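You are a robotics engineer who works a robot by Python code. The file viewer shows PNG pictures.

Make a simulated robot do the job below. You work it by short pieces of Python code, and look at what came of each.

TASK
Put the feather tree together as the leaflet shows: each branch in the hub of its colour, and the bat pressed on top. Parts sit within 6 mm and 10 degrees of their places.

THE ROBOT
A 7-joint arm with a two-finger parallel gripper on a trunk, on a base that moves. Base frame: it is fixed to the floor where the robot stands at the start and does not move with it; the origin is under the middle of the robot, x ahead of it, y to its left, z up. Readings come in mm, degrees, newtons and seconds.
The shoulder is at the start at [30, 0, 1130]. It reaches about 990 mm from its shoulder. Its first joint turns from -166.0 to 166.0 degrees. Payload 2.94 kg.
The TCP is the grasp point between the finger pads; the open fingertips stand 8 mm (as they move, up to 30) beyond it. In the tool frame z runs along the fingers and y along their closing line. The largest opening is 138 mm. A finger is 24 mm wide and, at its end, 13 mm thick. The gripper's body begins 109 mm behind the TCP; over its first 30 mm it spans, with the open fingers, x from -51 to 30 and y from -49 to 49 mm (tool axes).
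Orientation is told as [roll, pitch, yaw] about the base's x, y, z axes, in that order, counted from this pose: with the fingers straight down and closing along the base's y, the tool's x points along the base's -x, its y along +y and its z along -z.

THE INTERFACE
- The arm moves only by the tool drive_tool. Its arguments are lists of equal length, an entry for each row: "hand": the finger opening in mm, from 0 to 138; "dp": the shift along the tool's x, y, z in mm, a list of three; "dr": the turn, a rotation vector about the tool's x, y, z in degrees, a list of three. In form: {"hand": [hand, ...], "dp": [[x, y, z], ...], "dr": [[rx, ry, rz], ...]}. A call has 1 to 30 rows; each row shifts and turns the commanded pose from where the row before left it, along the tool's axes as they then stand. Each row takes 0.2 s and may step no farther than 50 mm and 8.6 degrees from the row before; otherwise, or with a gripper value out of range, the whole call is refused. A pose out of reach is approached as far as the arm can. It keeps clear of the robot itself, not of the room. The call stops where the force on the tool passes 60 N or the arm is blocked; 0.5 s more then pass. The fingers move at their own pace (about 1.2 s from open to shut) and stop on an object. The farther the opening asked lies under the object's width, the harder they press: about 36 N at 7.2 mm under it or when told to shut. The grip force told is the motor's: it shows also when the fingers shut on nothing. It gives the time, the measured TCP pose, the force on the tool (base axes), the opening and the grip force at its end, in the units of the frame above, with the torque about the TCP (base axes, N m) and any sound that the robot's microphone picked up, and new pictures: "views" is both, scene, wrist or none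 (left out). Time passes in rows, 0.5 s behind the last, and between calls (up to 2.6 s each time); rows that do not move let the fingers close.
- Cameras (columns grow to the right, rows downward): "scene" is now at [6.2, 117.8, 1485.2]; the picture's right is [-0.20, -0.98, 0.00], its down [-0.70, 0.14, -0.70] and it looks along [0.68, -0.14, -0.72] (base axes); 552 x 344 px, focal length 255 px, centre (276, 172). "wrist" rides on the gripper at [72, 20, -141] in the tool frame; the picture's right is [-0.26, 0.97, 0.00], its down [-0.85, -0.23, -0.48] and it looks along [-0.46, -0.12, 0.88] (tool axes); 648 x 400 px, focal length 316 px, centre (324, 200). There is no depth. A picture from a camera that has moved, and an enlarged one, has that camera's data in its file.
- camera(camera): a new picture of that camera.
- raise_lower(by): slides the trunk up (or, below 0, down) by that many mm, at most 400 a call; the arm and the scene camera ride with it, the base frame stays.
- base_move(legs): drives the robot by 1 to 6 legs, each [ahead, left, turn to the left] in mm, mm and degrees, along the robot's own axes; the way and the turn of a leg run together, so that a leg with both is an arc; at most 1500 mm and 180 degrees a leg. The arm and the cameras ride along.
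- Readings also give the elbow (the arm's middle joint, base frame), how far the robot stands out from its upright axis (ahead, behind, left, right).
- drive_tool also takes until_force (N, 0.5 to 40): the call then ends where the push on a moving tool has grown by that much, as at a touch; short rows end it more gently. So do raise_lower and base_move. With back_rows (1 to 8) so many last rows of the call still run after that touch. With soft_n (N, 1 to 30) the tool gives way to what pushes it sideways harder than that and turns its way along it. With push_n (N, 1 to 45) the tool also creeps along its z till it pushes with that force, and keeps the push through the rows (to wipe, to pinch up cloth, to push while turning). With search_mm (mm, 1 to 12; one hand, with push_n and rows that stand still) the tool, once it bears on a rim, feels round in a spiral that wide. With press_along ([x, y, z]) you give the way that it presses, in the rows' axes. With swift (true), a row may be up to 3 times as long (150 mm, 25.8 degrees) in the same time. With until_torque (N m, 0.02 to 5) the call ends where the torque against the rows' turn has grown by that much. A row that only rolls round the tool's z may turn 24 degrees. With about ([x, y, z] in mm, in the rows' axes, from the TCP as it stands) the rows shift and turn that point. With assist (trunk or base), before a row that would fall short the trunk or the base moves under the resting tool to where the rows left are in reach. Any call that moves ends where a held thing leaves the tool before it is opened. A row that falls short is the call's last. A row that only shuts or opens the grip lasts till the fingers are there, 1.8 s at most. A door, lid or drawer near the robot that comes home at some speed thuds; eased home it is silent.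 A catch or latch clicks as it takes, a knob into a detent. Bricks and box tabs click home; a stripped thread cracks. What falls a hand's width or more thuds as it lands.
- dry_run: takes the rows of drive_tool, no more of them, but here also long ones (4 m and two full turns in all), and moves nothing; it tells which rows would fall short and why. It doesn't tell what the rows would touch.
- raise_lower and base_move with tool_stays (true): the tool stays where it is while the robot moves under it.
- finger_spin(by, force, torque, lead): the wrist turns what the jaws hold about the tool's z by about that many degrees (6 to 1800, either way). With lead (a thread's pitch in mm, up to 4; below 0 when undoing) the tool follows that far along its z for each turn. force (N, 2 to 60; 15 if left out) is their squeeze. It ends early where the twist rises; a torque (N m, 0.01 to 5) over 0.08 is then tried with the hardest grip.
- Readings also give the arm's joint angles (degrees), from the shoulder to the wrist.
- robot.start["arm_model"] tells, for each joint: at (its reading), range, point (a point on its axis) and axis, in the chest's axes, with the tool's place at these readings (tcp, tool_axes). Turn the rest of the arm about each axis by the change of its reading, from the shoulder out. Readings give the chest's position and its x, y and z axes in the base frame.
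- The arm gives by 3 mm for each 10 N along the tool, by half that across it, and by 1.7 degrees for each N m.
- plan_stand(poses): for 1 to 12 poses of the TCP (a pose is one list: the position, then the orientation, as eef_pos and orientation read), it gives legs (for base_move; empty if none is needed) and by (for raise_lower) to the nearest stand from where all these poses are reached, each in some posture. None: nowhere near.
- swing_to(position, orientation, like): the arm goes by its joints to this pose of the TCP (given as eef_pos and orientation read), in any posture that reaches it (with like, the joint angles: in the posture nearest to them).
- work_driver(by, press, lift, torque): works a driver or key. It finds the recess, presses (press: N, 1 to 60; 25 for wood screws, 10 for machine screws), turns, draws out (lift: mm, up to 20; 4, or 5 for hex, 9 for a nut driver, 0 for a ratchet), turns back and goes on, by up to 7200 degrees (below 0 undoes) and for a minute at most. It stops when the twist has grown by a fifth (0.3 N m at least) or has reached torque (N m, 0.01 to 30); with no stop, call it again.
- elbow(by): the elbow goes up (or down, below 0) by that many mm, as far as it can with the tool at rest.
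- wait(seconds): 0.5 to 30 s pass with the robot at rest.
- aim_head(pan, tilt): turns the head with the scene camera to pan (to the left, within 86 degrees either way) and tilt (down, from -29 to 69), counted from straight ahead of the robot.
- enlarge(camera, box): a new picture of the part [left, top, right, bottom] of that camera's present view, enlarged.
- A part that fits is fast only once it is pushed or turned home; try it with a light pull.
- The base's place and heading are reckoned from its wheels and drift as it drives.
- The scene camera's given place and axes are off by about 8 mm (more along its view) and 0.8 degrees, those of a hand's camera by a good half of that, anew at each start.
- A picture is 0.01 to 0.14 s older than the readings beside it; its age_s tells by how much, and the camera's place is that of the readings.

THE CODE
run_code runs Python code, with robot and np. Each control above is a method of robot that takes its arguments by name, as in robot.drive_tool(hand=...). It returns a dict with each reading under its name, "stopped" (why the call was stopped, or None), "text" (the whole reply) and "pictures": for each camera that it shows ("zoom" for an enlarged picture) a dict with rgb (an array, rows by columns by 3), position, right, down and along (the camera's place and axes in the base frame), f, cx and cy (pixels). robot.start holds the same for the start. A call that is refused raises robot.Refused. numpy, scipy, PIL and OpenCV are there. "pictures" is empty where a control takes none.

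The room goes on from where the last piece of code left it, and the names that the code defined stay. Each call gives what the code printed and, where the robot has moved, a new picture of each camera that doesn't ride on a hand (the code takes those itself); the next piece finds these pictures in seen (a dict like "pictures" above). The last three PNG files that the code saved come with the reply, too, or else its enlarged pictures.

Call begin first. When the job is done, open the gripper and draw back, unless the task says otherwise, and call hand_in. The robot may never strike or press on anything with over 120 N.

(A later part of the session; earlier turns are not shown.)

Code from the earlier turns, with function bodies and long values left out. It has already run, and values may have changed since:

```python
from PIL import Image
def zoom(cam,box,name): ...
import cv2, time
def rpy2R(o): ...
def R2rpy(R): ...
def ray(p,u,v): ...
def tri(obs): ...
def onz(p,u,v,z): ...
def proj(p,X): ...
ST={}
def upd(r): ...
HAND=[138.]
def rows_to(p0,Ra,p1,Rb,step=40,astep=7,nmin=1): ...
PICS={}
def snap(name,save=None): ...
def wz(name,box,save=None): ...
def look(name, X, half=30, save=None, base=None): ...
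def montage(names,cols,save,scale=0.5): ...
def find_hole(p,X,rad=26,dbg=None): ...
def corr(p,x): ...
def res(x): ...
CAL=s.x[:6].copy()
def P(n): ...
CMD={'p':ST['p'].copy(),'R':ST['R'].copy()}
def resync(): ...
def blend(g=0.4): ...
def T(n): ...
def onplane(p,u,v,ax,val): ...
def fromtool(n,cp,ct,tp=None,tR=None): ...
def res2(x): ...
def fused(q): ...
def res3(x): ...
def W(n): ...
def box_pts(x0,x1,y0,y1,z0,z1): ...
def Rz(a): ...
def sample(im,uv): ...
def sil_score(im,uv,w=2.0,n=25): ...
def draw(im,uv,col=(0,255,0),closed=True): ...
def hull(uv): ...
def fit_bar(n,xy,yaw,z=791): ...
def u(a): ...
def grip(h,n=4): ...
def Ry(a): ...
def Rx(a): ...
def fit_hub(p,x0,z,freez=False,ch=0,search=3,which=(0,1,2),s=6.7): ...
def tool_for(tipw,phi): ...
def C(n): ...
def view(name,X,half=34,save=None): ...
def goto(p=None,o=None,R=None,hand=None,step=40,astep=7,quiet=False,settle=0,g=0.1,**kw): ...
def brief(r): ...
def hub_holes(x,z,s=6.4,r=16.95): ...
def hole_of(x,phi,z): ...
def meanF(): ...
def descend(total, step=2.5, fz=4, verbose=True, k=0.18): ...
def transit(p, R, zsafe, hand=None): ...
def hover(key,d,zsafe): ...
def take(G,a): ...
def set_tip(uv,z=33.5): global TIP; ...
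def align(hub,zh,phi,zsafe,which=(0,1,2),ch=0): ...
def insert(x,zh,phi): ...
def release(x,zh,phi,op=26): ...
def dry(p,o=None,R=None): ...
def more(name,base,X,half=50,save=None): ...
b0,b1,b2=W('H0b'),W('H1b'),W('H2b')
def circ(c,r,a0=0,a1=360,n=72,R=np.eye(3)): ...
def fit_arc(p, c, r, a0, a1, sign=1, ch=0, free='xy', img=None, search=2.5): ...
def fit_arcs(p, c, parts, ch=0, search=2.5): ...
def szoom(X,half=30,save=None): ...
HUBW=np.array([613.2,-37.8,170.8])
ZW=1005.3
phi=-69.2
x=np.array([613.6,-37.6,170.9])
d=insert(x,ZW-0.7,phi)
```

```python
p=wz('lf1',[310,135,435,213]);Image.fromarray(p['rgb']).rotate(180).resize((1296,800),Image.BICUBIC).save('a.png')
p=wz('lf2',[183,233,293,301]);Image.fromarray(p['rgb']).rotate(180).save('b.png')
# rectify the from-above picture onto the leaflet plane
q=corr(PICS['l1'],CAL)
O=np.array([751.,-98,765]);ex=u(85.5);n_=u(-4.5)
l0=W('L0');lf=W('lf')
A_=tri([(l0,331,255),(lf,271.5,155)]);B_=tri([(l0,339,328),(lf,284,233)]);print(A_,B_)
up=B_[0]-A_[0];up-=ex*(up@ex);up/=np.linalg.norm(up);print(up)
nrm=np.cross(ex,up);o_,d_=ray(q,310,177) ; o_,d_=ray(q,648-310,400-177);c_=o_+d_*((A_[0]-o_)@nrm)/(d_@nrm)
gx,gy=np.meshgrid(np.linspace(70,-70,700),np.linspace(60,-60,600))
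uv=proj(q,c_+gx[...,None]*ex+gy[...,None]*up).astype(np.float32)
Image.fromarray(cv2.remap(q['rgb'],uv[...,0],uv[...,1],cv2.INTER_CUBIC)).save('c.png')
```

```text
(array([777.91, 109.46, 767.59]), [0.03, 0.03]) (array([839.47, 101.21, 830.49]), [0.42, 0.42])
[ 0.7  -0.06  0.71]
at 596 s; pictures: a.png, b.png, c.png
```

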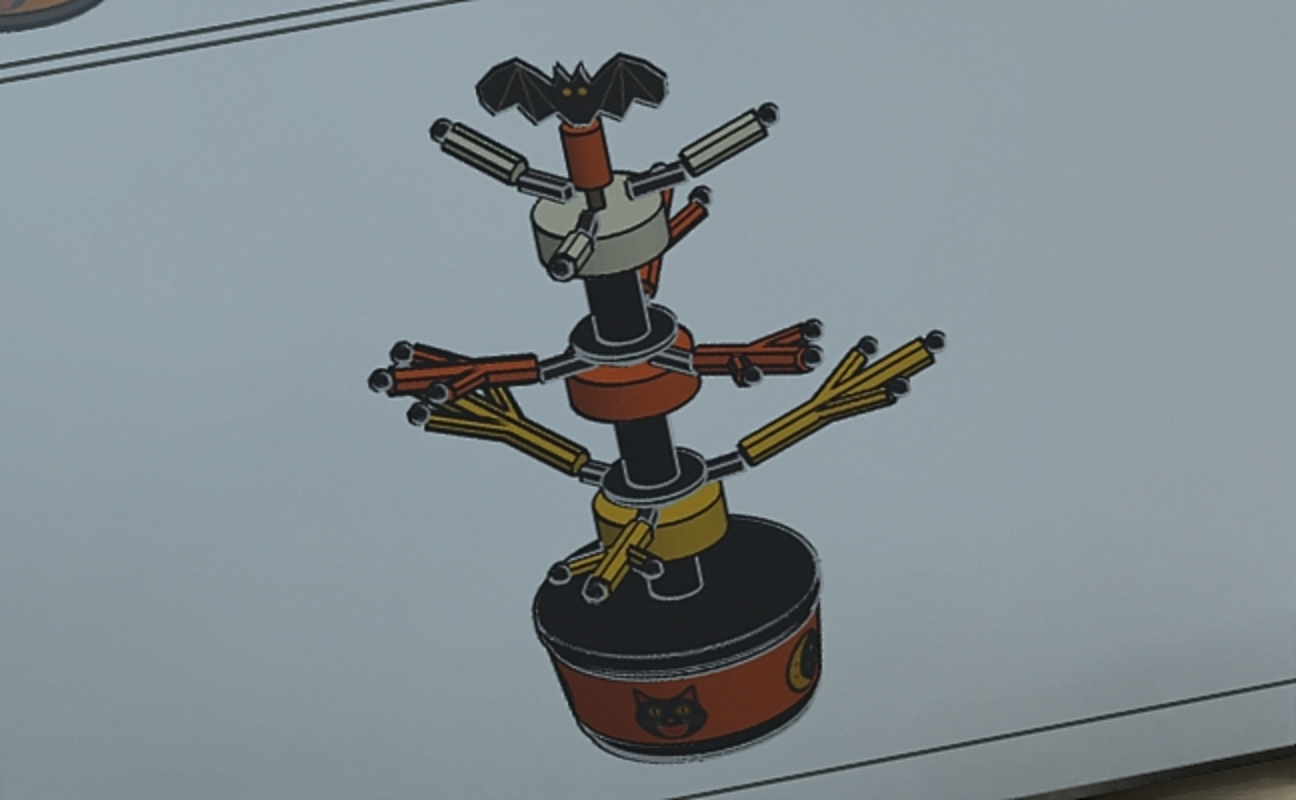

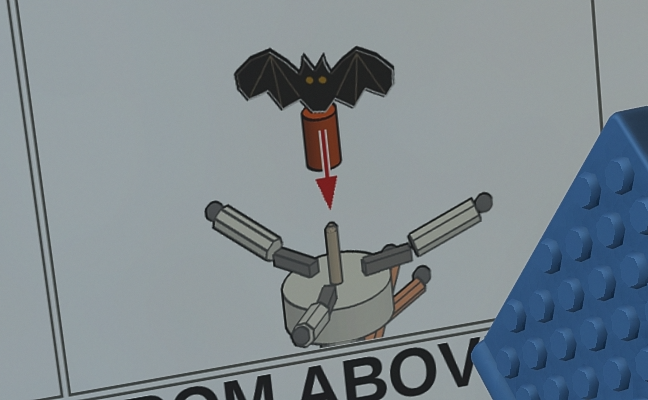

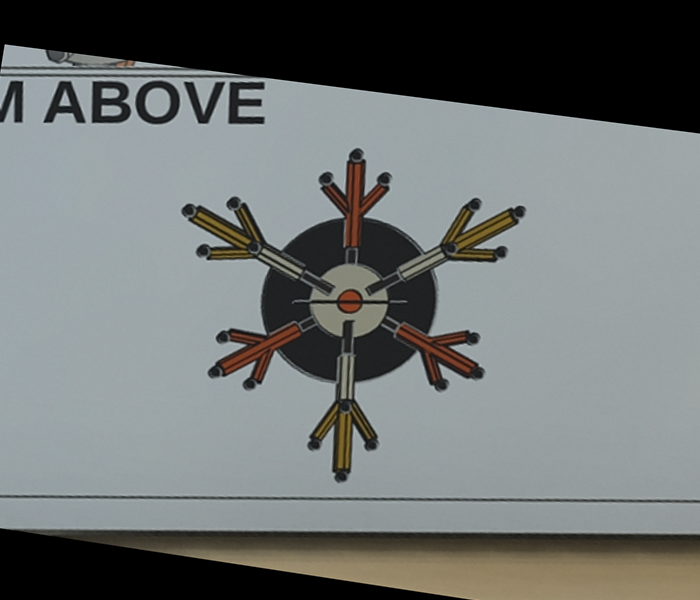

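```python
bt=W('bt');print('tube top centre',onz(bt,337,114,797),onz(bt,385,114,797),onz(bt,290,114,797),'wing',onz(bt,391,343,816),onz(bt,361,252,825.5),onz(bt,333,148,824),onz(bt,314,82,824))
outs=[]
for p in (b0,b1,b2,bt):
    im=np.clip((p['rgb']/255.)**0.7*255,0,255).astype(np.uint8).copy()
    for z,r,col in ((769.3,8,(0,255,0)),(797.3,8,(0,255,255))):
        draw(im,proj(p,circ([834.4,-329.4,z],r)),col)
    outs.append(im)
montage(outs,2,'a.png',1)
goto([660,170,1000],[0,0,0],quiet=True)
transit([640,-250,0],rpy2R([0,0,85.5]),1130,hand=40)
goto([760,-320,1000],[0,0,85.5],quiet=True)
goto([834.4,-329.4,900],[0,0,85.5],step=25,quiet=True)
goto([834.4,-329.4,862],[0,0,85.5],step=12,settle=2)
view('b',[834.4,-329.4,795],half=44)
im=PICS['b']['rgb'].copy()
for z,r,col in ((769.3,8,(0,255,0)),(797.3,8,(0,255,255))): draw(im,proj(C('b'),circ([834.4,-329.4,z],r)),col)
Image.fromarray(im).save('b.png');Image.fromarray(PICS['b_f']['rgb']).save('c.png');print(ST['r']['joint angles'])
```

```text
tube top centre [ 833.82 -329.1   797.  ] [ 825.9  -326.24  797.  ] [ 841.57 -331.89  797.  ] wing [ 837.06 -292.67  816.  ] [ 835.67 -309.13  825.5 ] [ 834.32 -324.58  824.  ] [ 833.62 -333.9   824.  ]
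t 605.9 pos [834.6, -328.7, 861.3] ori [0.0, 0.2, 85.6] F [0.2, -0.13, -0.1] T [0.05, 0.02, 0.02] open 40.1 gf 0.1 stop None
[23.2, 68.0, 6.8, 44.3, -6.9, 67.9, -103.5]
at 606 s; pictures: scene, a.png, b.png, c.png
```

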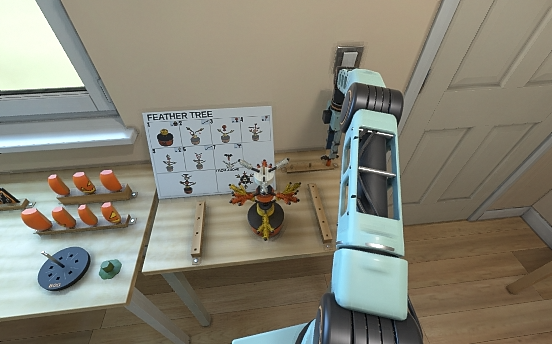

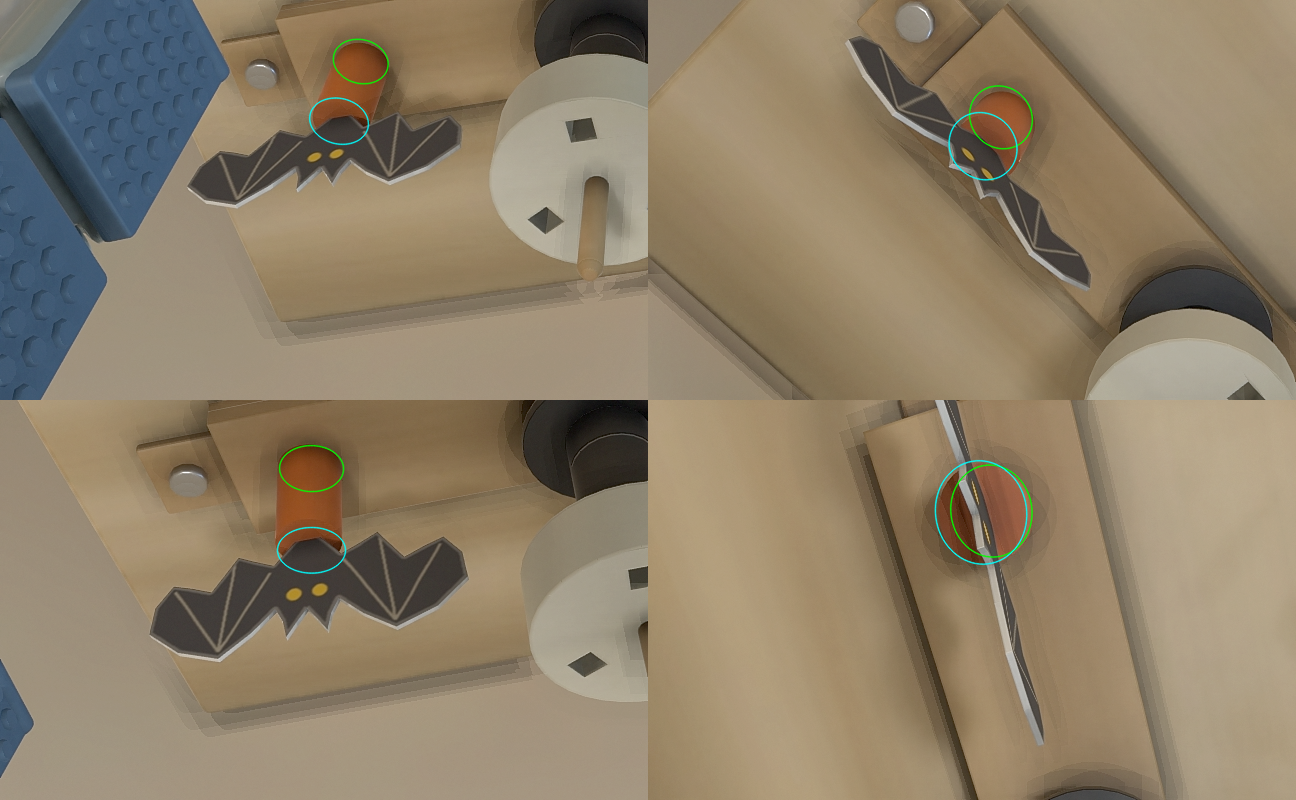

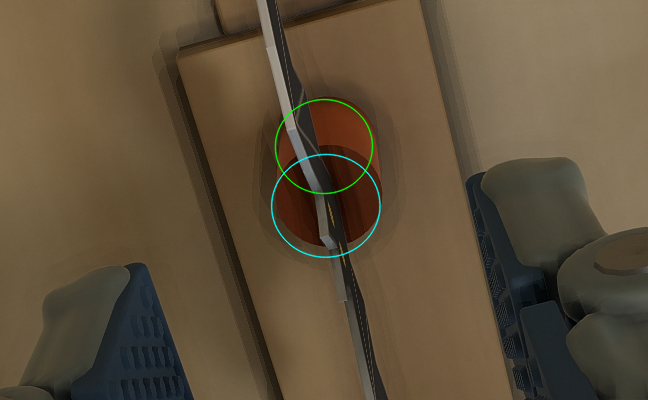

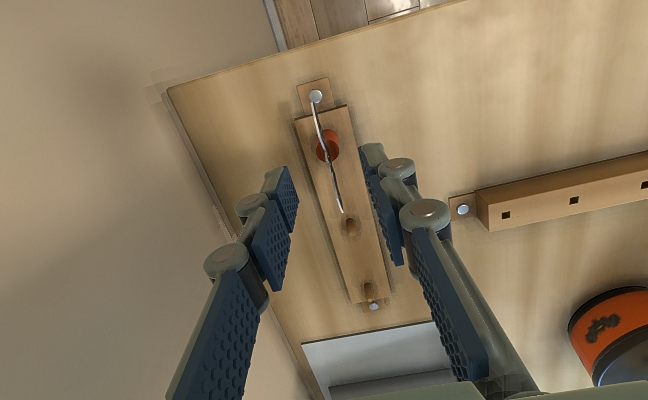

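```python
goto([833.9,-329.7,804.5],[0,0,85.5],step=8,settle=2,g=0.05)
grip(21,3);r=grip(8.5,5)
BOX=[271,120,381,188]
snap('b0_f');wz('b0',BOX)
zg=ST['p'][2];print(zg)
for dz in (3,5,6,8,18):
    r=goto(CMD['p']+[0,0,dz],step=3,settle=3,g=0.05,quiet=True);print('  lift',r['mean force'],r['opening'],r.get('sound',''))
    if np.linalg.norm(r['mean force'])>12: print('HIGH');break
else:
    goto(CMD['p']+[0,0,30],step=15,quiet=True)
    goto(CMD['p']+[-45,0,20],step=15,settle=2,quiet=True)
    snap('b1_f');wz('b1',BOX)
    montage(['b0','b1','b0_f','b1_f'],2,'a.png',1)
```

```text
t 608.4 pos [834.3, -329.4, 804.9] ori [0.0, 0.2, 85.6] F [0.23, 0.11, -0.44] T [0.01, 0.01, 0.0] open 40.1 gf 0.1 stop None
t 609.4 pos [834.4, -329.1, 805.0] ori [0.0, 0.2, 85.6] F [-0.03, 0.05, -0.19] T [-0.03, -0.02, -0.01] open 21.0 gf 0.1 stop None
t 611.0 pos [834.4, -329.0, 804.9] ori [0.0, 0.2, 85.6] F [-0.03, -0.03, 0.01] T [0.04, -0.02, -0.01] open 16.1 gf 32.0 stop None
804.9
  lift [0.2, 0.22, -0.13] 16.1 
  lift [-0.17, -0.23, 0.02] 16.1 
  lift [-0.39, 0.09, 0.33] 16.1 
  lift [0.21, 0.26, 0.05] 16.1 
  lift [-0.39, -0.14, 0.24] 16.1
at 619 s; pictures: scene, a.png
```

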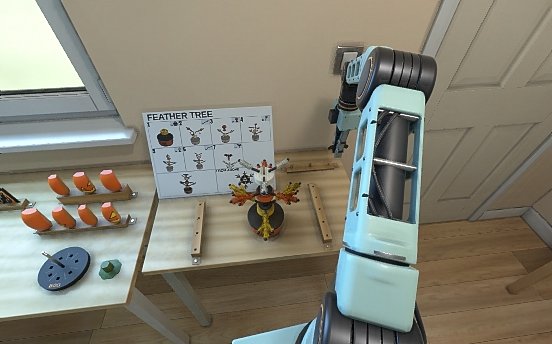

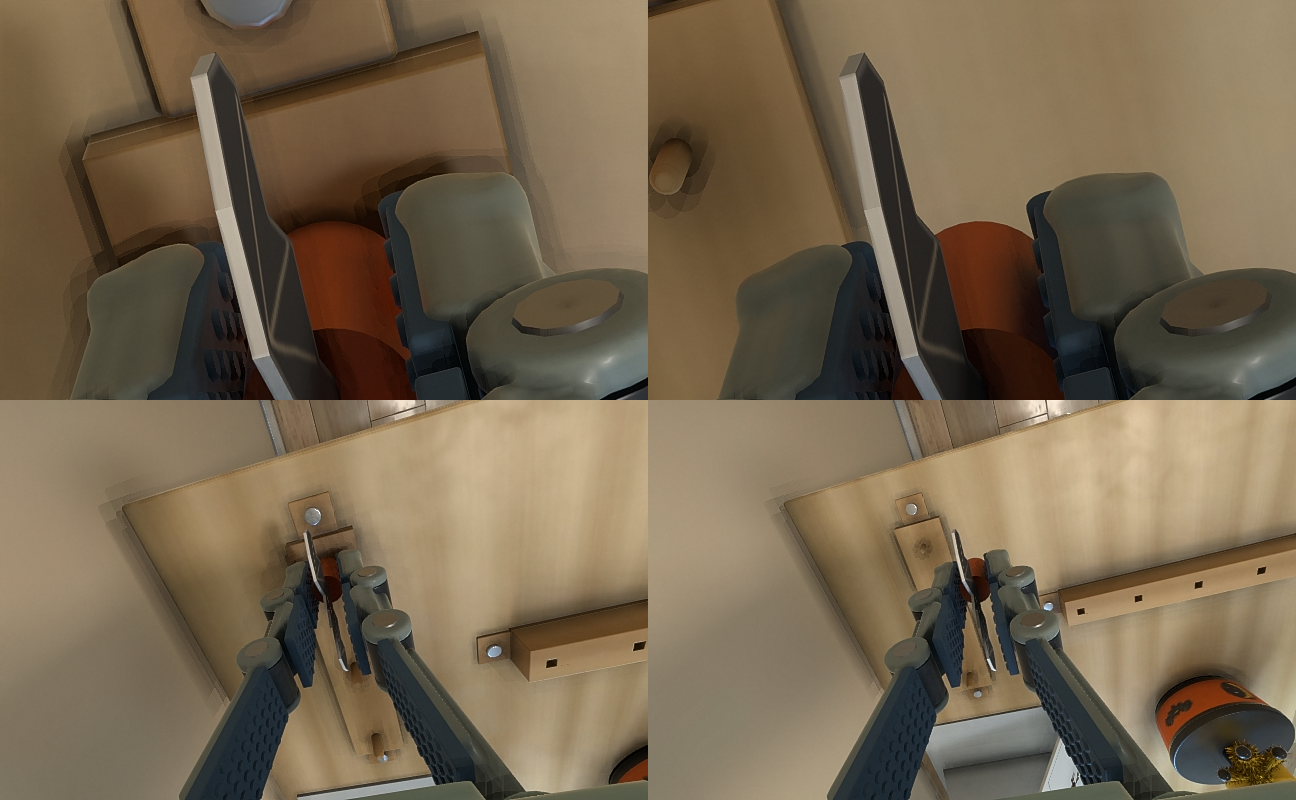

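```python
def chroma(n,m):
    img=PICS[n]['rgb'].astype(float);PICS[m]=dict(PICS[n]);v=(img[:,:,0]-img[:,:,1])/(img[:,:,0]+img[:,:,1]+10)
    PICS[m]['rgb']=np.clip(np.stack([v*350]*3,-1),0,255).astype(np.uint8)
chroma('b1','b1c')
cb,o1_=fit_arcs(T('b1c'),[0,0,35.6],[(0,8,-15,55,1)],search=1.6);print('bottom',cb)
ct_,o2_=fit_arcs(T('b1'),[0,0,9.6],[(0,8,-5,70,-1)],search=1.6);print('top',ct_)
print('wing tip',onplane(T('b1'),216,53,2,-11),onplane(T('b1'),193,74,2,-14), 'peak',onplane(T('b1'),224,210,2,-17),onplane(T('b1'),262,358,2,-20.5))
Rb=rpy2R([0,0,80.8]);BOT=np.array([cb[0],cb[1],35.6])
DW=np.array([613.1,-37.8,1035.3])
transit([613,-28,0],Rb,1130)
goto(DW+[0,0,8]-Rb@(BOT+[10,0,0]),R=Rb,step=12,settle=2)
view('d',DW+[0,-3,-8],half=34)
im=PICS['d']['rgb'].copy()
for z,r,col in ((1035.3,1.7,(0,255,0)),(1005.3,3,(0,255,255))): draw(im,proj(C('d'),circ([DW[0],DW[1],z],r)),col)
montage([o1_,o2_],2,'a.png',1);Image.fromarray(im).resize((1296,800),Image.BICUBIC).save('b.png')
```

```text
bottom [ 0.28  0.04 35.6 ]
top [0.43 0.78 9.6 ]
wing tip [ 39.29   1.78 -11.  ] [ 39.13   0.25 -14.  ] peak [ 30.4   -0.08 -17.  ] [ 20.66  -0.15 -20.5 ]
t 625.0 pos [614.5, -27.2, 1079.0] ori [-0.3, -0.2, 80.9] F [0.24, 0.01, -0.48] T [0.02, 0.0, -0.01] open 16.1 gf 31.8 stop None
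at 626 s; pictures: scene, a.png, b.png
```

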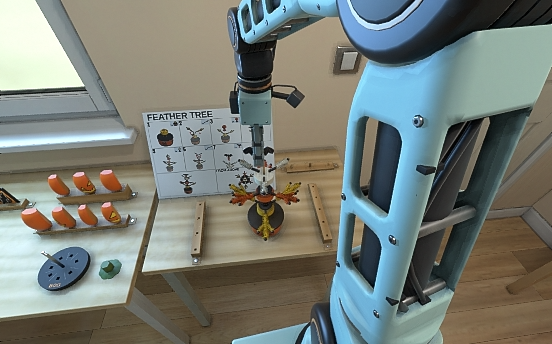

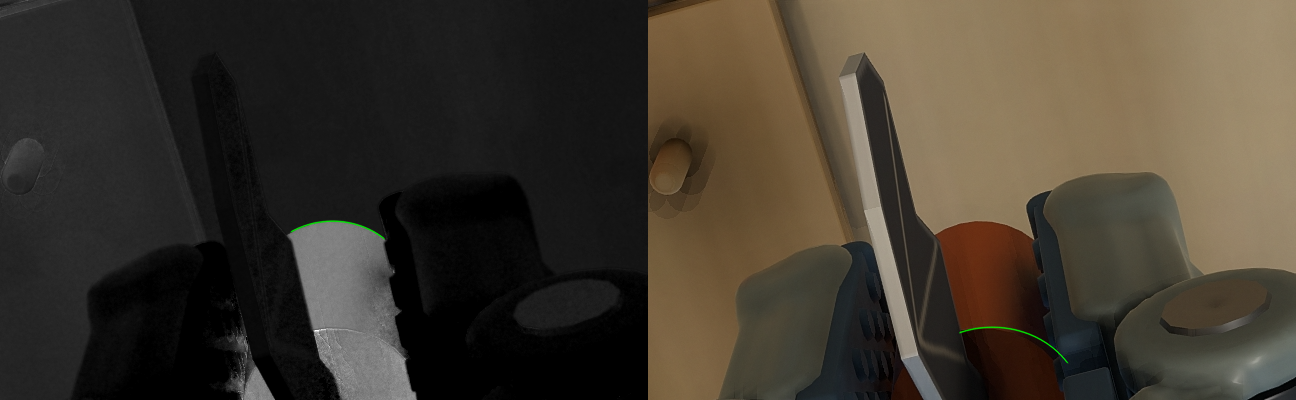

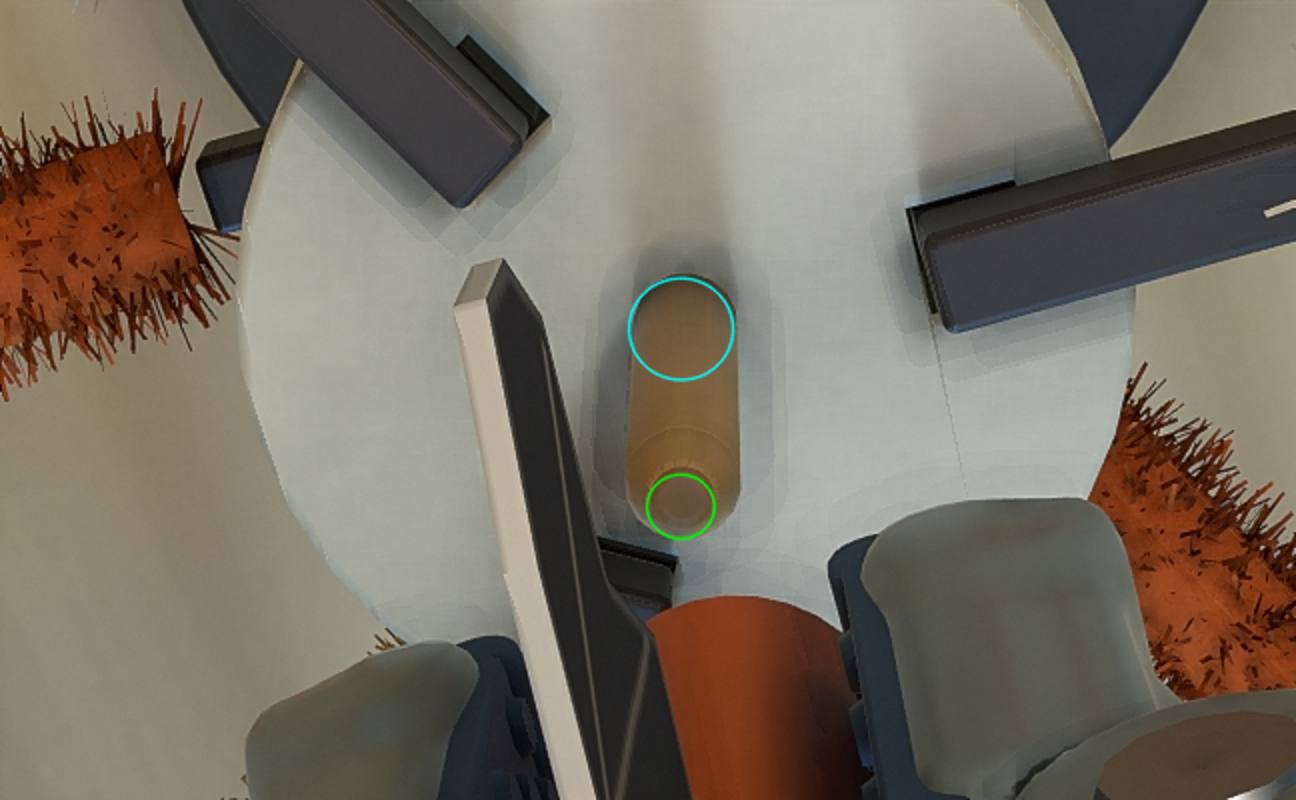

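```python
DW=onz(C('d'),683/2,502/2,1035.3);print(DW)
goto(DW+[0,0,2.5]-Rb@BOT,R=Rb,step=4,settle=3,g=0)
F=descend(14,step=1.5,fz=6)
print('tube bottom above hub',(CMD['p']+CMD['R']@BOT)[2]-ZW,ST['p'][2]-35.6-ZW)
wz('b2',BOX);s_=szoom([613,-38,1030],29)
montage(['b1','b2'],2,'a.png',1);Image.fromarray(s_['rgb']).save('b.png')
```

```text
[ 612.89  -37.98 1035.3 ]
t 626.8 pos [613.4, -38.3, 1074.1] ori [-0.3, -0.2, 80.9] F [-0.55, -0.17, -0.5] T [-0.03, 0.02, -0.01] open 16.1 gf 31.5 stop None
  z 1071.9 F [0.1  0.2  0.11] T [0.0, 0.02, -0.04] 
  z 1070.4 F [-0.02 -0.06 -0.28] T [-0.02, 0.01, 0.0] 
  z 1068.9 F [-0.19 -0.1  -0.37] T [0.04, 0.04, 0.0] 
  z 1067.4 F [ 0.29 -0.12  0.01] T [-0.01, -0.03, -0.02] 
  z 1065.9 F [ 0.4  -0.2  -0.32] T [0.02, 0.0, -0.02] 
  z 1064.4 F [-0.04 -0.04 -0.28] T [-0.04, 0.02, 0.0] 
  z 1062.9 F [-0.28  0.1   0.17] T [-0.01, 0.01, -0.01] 
  z 1061.4 F [ 0.19 -0.02 -0.07] T [0.03, 0.01, 0.0] 
  z 1059.9 F [ 0.01 -0.16  0.04] T [-0.03, 0.0, -0.01] 
  z 1059.4 F [-0.14 -0.15 -0.04] T [-0.01, 0.0, 0.0] 
tube bottom above hub 18.499999999999886 17.800000000000068
at 638 s; pictures: scene, a.png, b.png
```

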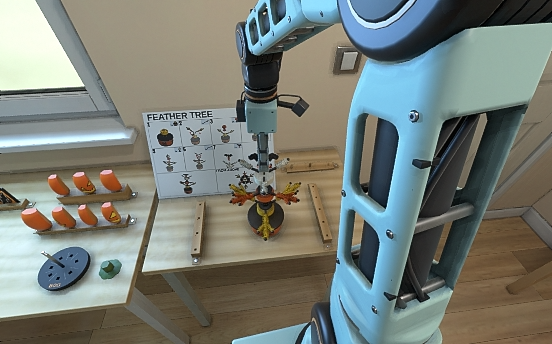

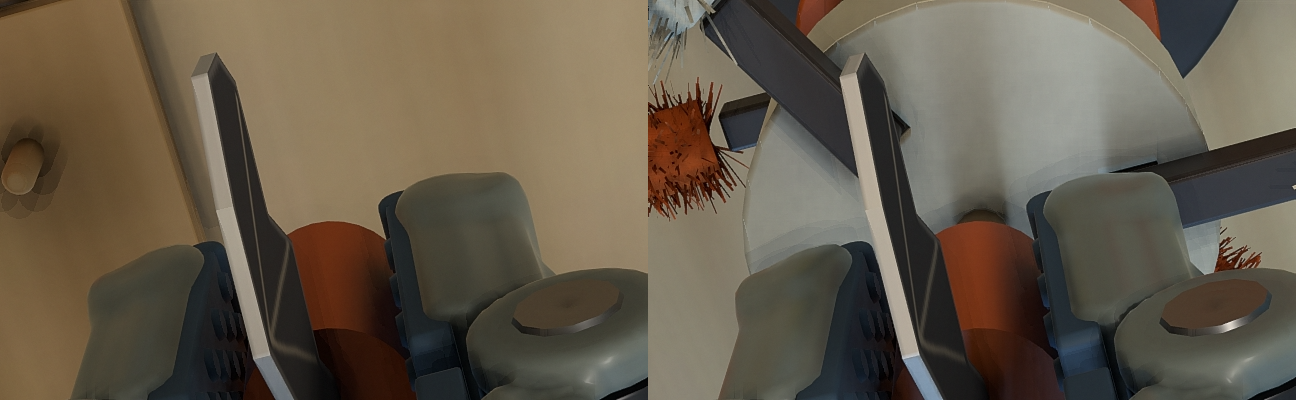

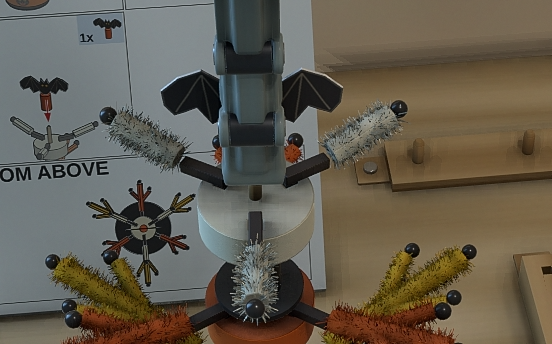

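```python
def press(total,step=1.0,fz=20):
    done=0;F=meanF()
    while done<total:
        lat=np.array([F[0],F[1],0.]);d=lat*0.12 if np.linalg.norm(lat)>1 else np.zeros(3)
        p=CMD['p']+d+[0,0,-step];dp=(CMD['R'].T@(p-CMD['p'])).tolist()
        r=upd(robot.drive_tool(hand=[HAND[0]]*4,dp=[dp]+[[0,0,0]]*3,dr=[[0,0,0]]*4));CMD['p']=p;done+=step
        F=np.array(r['mean force'])
        ex=[l for l in r['text'].split('\n') if any(w in l.lower() for w in ('sound','click','hear','thud','crack'))]
        print('cmd %.1f meas %.1f'%(p[2]-35.6-ZW,ST['p'][2]-35.6-ZW),'F',F,r['opening'],ex,r['stopped'])
        if F[2]>fz or r['stopped']: break
    return F
F=press(18,1.0,20)
wz('b2',BOX);s_=szoom([613,-38,1030],29)
montage(['b1','b2'],2,'a.png',1);Image.fromarray(s_['rgb']).save('b.png')
```

```text
cmd 17.5 meas 17.4 F [ 0.12  0.01 -0.14] 16.1 [] None
cmd 16.5 meas 15.4 F [-0.03 -0.16 -0.17] 16.1 [] None
cmd 15.5 meas 14.0 F [ 0.17 -0.11 -0.06] 16.1 [] None
cmd 14.5 meas 13.5 F [-0.19 -0.27 -0.01] 16.1 [] None
cmd 13.5 meas 10.8 F [-0.14  0.02  1.08] 16.1 ['heard: snap'] None
cmd 12.5 meas 10.8 F [-0.46  0.09  2.16] 16.1 [] None
cmd 11.5 meas 10.8 F [-0.39  0.12  4.66] 16.1 [] None
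cmd 10.5 meas 10.8 F [-0.45  0.18  6.81] 16.1 [] None
cmd 9.5 meas 10.7 F [-0.89  0.12  9.14] 16.1 [] None
cmd 8.5 meas 10.7 F [-0.94 -0.09 11.14] 16.1 [] None
cmd 7.5 meas 10.7 F [-1.06 -0.23 13.25] 16.1 [] None
cmd 6.5 meas 10.7 F [-1.05 -0.32 15.65] 16.1 [] None
cmd 5.5 meas 10.7 F [-1.26  0.27 15.65] 16.1 [] None
cmd 4.5 meas 10.7 F [-1.13  0.02 20.05] 16.1 [] None
at 651 s; pictures: scene, a.png, b.png
```

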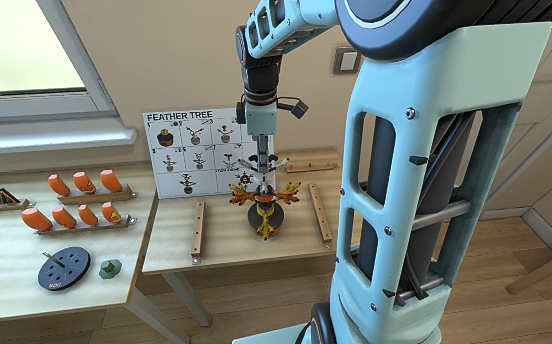

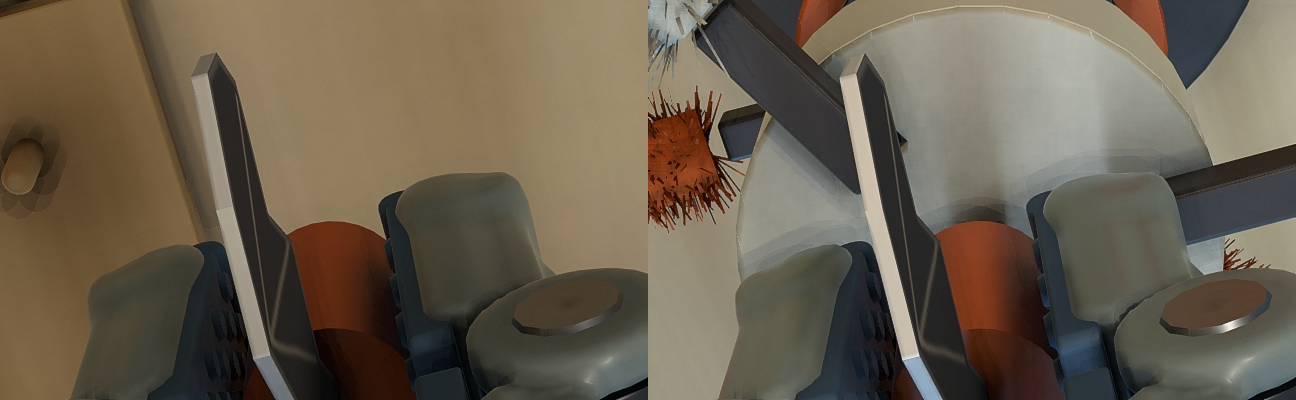

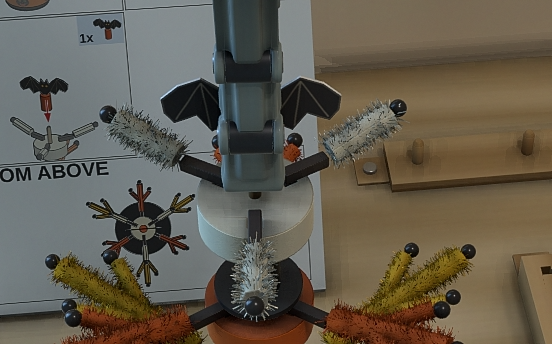

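```python
def stepz(dz):
    p=CMD['p']+[0,0,dz];dp=(CMD['R'].T@(p-CMD['p'])).tolist()
    r=upd(robot.drive_tool(hand=[HAND[0]]*4,dp=[dp]+[[0,0,0]]*3,dr=[[0,0,0]]*4));CMD['p']=p
    print('cmd %.1f meas %.1f'%(p[2]-35.6-ZW,ST['p'][2]-35.6-ZW),'F',r['mean force'],r.get('heard',''),r['stopped']);return np.array(r['mean force'])
for i in range(8):
    F=stepz(2 if i<2 else 1)
    if F[2]<1.0: break
wz('b3',BOX)
for i in range(4):
    F=stepz(1)
    if F[2]<-2.5: break
wz('b4',BOX);s_=szoom([613,-38,1000],40)
montage(['b3','b4'],2,'a.png',1);Image.fromarray(s_['rgb']).save('b.png')
```

```text
cmd 6.5 meas 12.6 F [-0.4, -0.5, 14.73]  None
cmd 8.5 meas 12.6 F [-0.37, -0.08, 11.09]  None
cmd 9.5 meas 12.6 F [-0.3, -0.17, 8.38]  None
cmd 10.5 meas 12.6 F [-0.1, 0.06, 6.23]  None
cmd 11.5 meas 12.6 F [0.16, -0.29, 4.6]  None
cmd 12.5 meas 12.7 F [0.73, -0.33, 2.47]  None
cmd 13.5 meas 12.7 F [0.23, -0.2, 0.54]  None
cmd 14.5 meas 13.1 F [-0.08, -0.13, -0.63]  None
cmd 15.5 meas 15.0 F [0.12, 0.13, -0.48]  None
cmd 16.5 meas 15.0 F [-0.05, -0.01, -0.14]  None
cmd 17.5 meas 14.9 F [0.25, 0.6, -0.01]  None
at 661 s; pictures: scene, a.png, b.png
```

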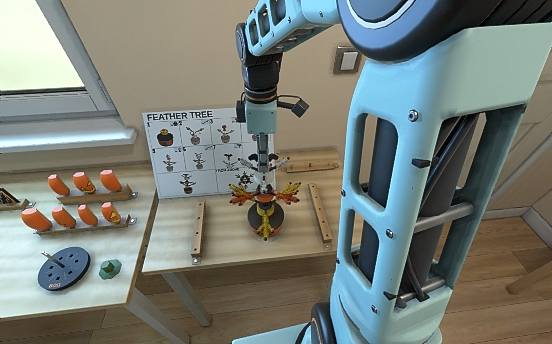

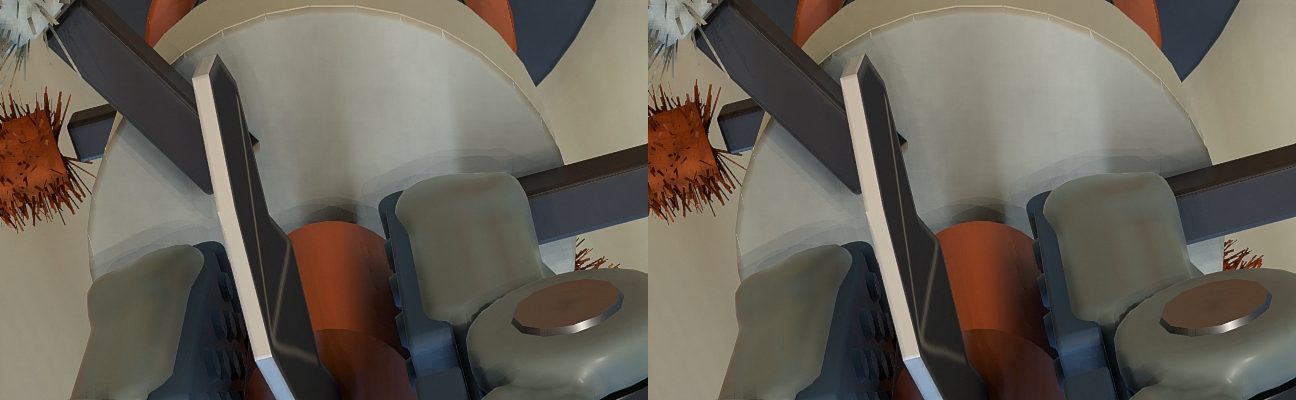

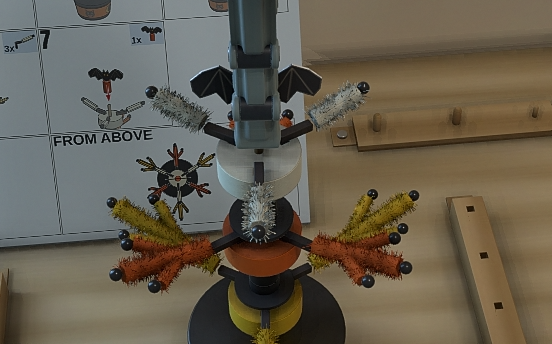

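```python
F=press(12,1.0,14)
for i in range(10):
    F=stepz(1.5 if F[2]>5 else 0.8)
    if F[2]<1.8: break
wz('b5',BOX)
grip(36,5)
goto(CMD['p']+[0,0,75],step=10,settle=2)
view('z',[613,-38,1020],half=70);
montage(['b2','b5'],2,'a.png',1);montage(['z','z_f'],2,'b.png',1)
```

```text
cmd 16.5 meas 14.9 F [ 0.28  0.03 -0.68] 16.1 [] None
cmd 15.5 meas 15.5 F [ 0.07 -0.04 -0.68] 16.1 [] None
cmd 14.5 meas 13.8 F [-0.05 -0.16 -0.39] 16.1 [] None
cmd 13.5 meas 12.8 F [-0.29 -0.31  0.13] 16.1 [] None
cmd 12.5 meas 12.8 F [0.07 0.03 2.48] 16.1 [] None
cmd 11.5 meas 12.7 F [-0.16  0.19  4.72] 16.1 [] None
cmd 10.5 meas 12.7 F [-0.38 -0.3   6.93] 16.1 [] None
cmd 9.5 meas 12.7 F [-0.32  0.03  6.62] 16.1 [] None
cmd 8.5 meas 12.7 F [-0.74  0.   11.05] 16.1 [] None
cmd 7.5 meas 12.7 F [-0.83  0.23 13.48] 16.1 [] None
cmd 6.5 meas 12.7 F [-1.02 -0.09 15.81] 16.1 [] None
cmd 8.0 meas 12.7 F [-0.56, 0.08, 11.19]  None
cmd 9.5 meas 12.7 F [-0.69, -0.07, 8.74]  None
cmd 11.0 meas 12.0 F [-0.04, 0.83, 4.67]  None
cmd 11.8 meas 12.0 F [-0.14, 0.68, 4.79]  None
cmd 12.6 meas 12.0 F [-0.08, 0.07, 2.42]  None
cmd 13.4 meas 12.1 F [-0.08, 0.28, 0.3]  None
t 678.5 pos [613.2, -38.4, 1053.0] ori [-0.3, -0.2, 80.9] F [-0.03, 0.11, -0.17] T [-0.02, -0.02, -0.02] open 35.5 gf 0.0 stop None
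t 680.6 pos [613.3, -38.6, 1129.4] ori [-0.3, -0.2, 80.9] F [-0.44, 0.02, 0.23] T [-0.01, 0.02, -0.01] open 35.5 gf 0.0 stop None
at 681 s; pictures: scene, a.png, b.png
```

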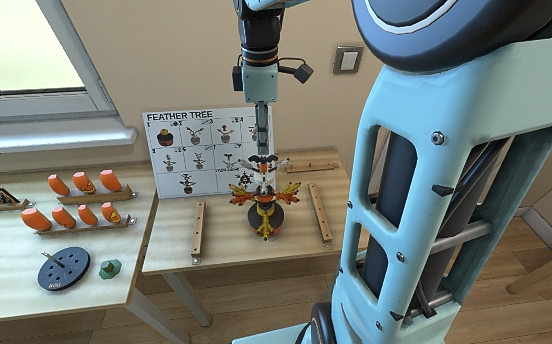

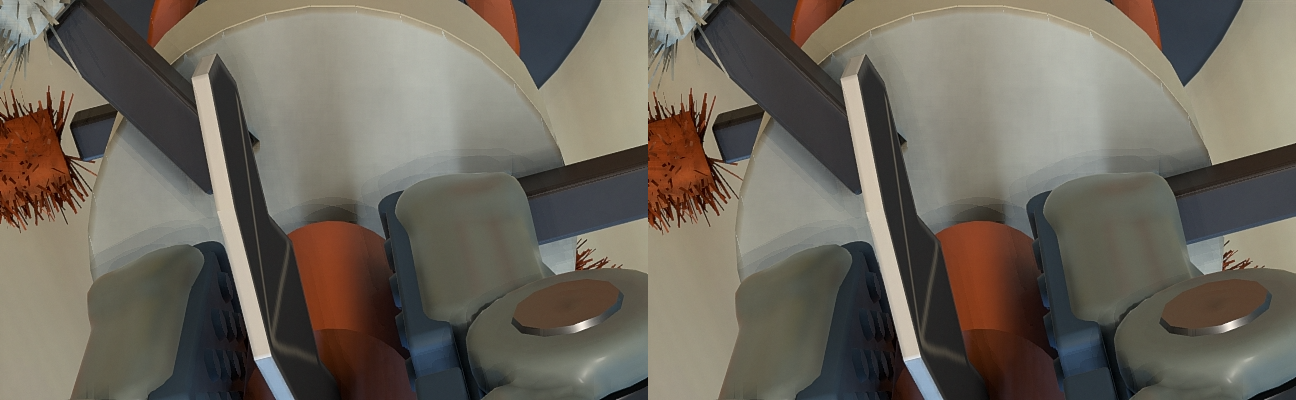

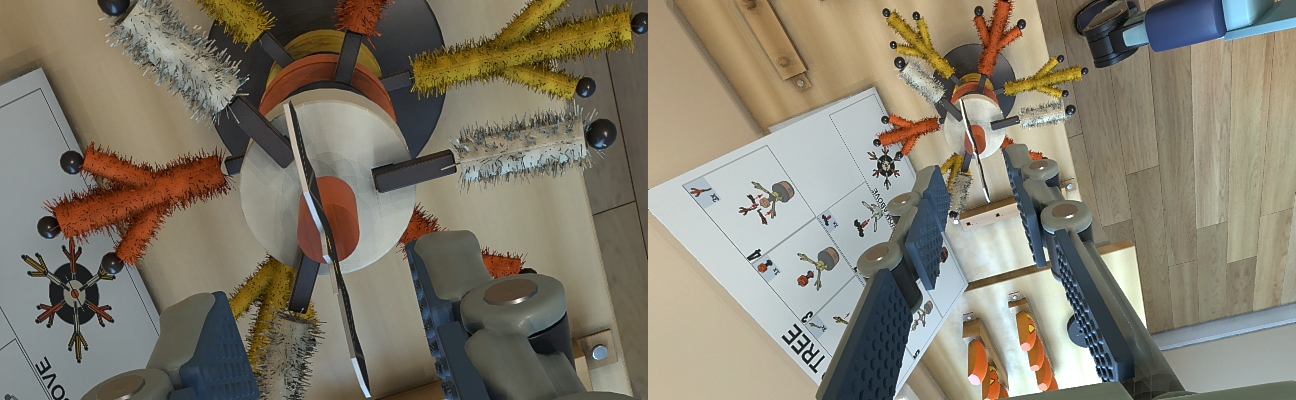

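```python
goto([613,-38,1180],quiet=True)
goto([480,-60,1180],[0,0,0],hand=138,quiet=True)
goto([470,-30,1040],[0,-25,0],settle=2)
view('v',[613,-38,945],half=105)
p=W('v');im=p['rgb'].copy()
for z0,rad,dz,a0 in ((865.3,17+109.5,27.5,170.8),(935.3,17+85,22,-9.2),(1005.3,17+58.5,17.5,170.8)):
    for k in range(3):
        c=proj(p,np.array([613.1,-37.9,z0+dz])+rad*u(a0+120*k));cv2.circle(im,(int(c[0]),int(c[1])),2,(0,255,0),-1)
Image.fromarray(im).resize((1296,800),Image.BICUBIC).save('a.png')
more('v2','v',[613,-38,1020],half=56);more('v3','v',[613,-38,915],half=56)
montage(['v2','v3'],2,'b.png',1)
goto([450,-60,1150],[0,0,0],settle=2)
goto([430,-200,1150],[0,0,0],settle=2)
szoom([613,-38,930],55,'c.png');
```

```text
BIG err [ 4.3  -5.5  23.8  -0.09  4.5  -0.04]
t 687.2 pos [474.3, -35.5, 1063.8] ori [-0.1, -20.5, 0.0] F [-1.4, 0.2, 0.0] T [-0.01, 0.01, 0.03] open 137.8 gf 0.1 stop None
   extra {'out of reach, approached as far as the arm can': 'row 4 (row 4: joint 4 at its end (1 is at the shoulder); short by 26.0 mm and 5.0 degrees)'}
   BIG err [10.2 -6.  22.3 -0.1  4.1  0. ]
t 688.9 pos [460.2, -66.0, 1172.3] ori [-0.1, 4.1, 0.0] F [-0.56, -0.23, 0.74] T [0.0, 0.01, -0.03] open 137.8 gf 0.0 stop None
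   BIG err [ 9.5  -6.   22.7   0.4   3.5   0.09]
t 690.2 pos [439.5, -206.0, 1172.7] ori [0.4, 3.5, 0.1] F [-0.15, -1.17, -0.2] T [-0.08, 0.0, -0.02] open 137.8 gf 0.1 stop None
at 690 s; pictures: scene, a.png, b.png, c.png
```

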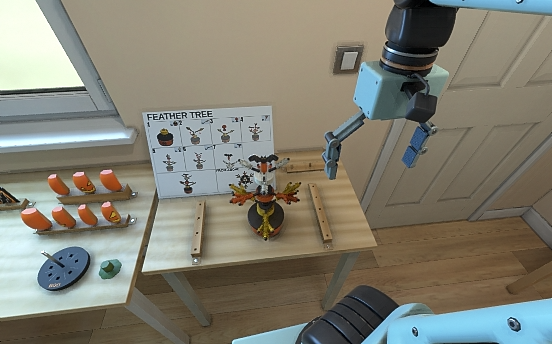

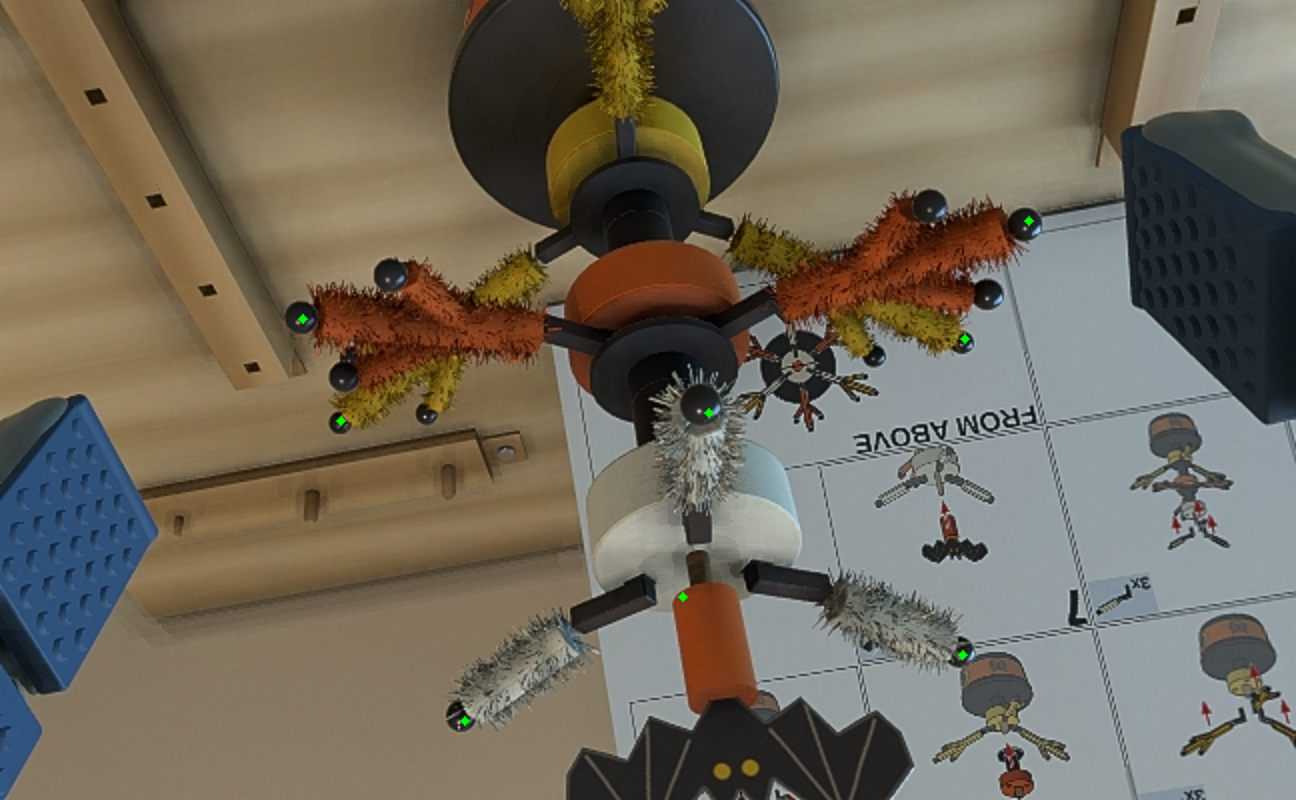

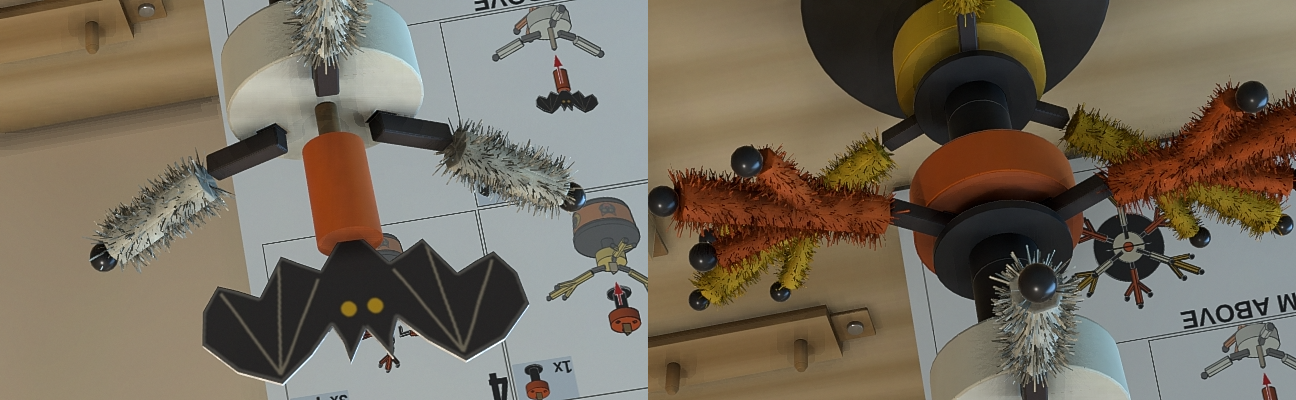

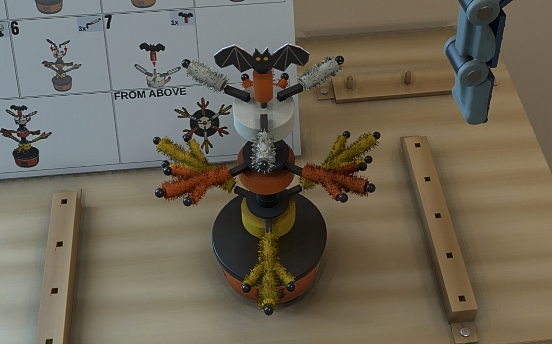

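Request:
hand_in()

```text
Handed in.
```

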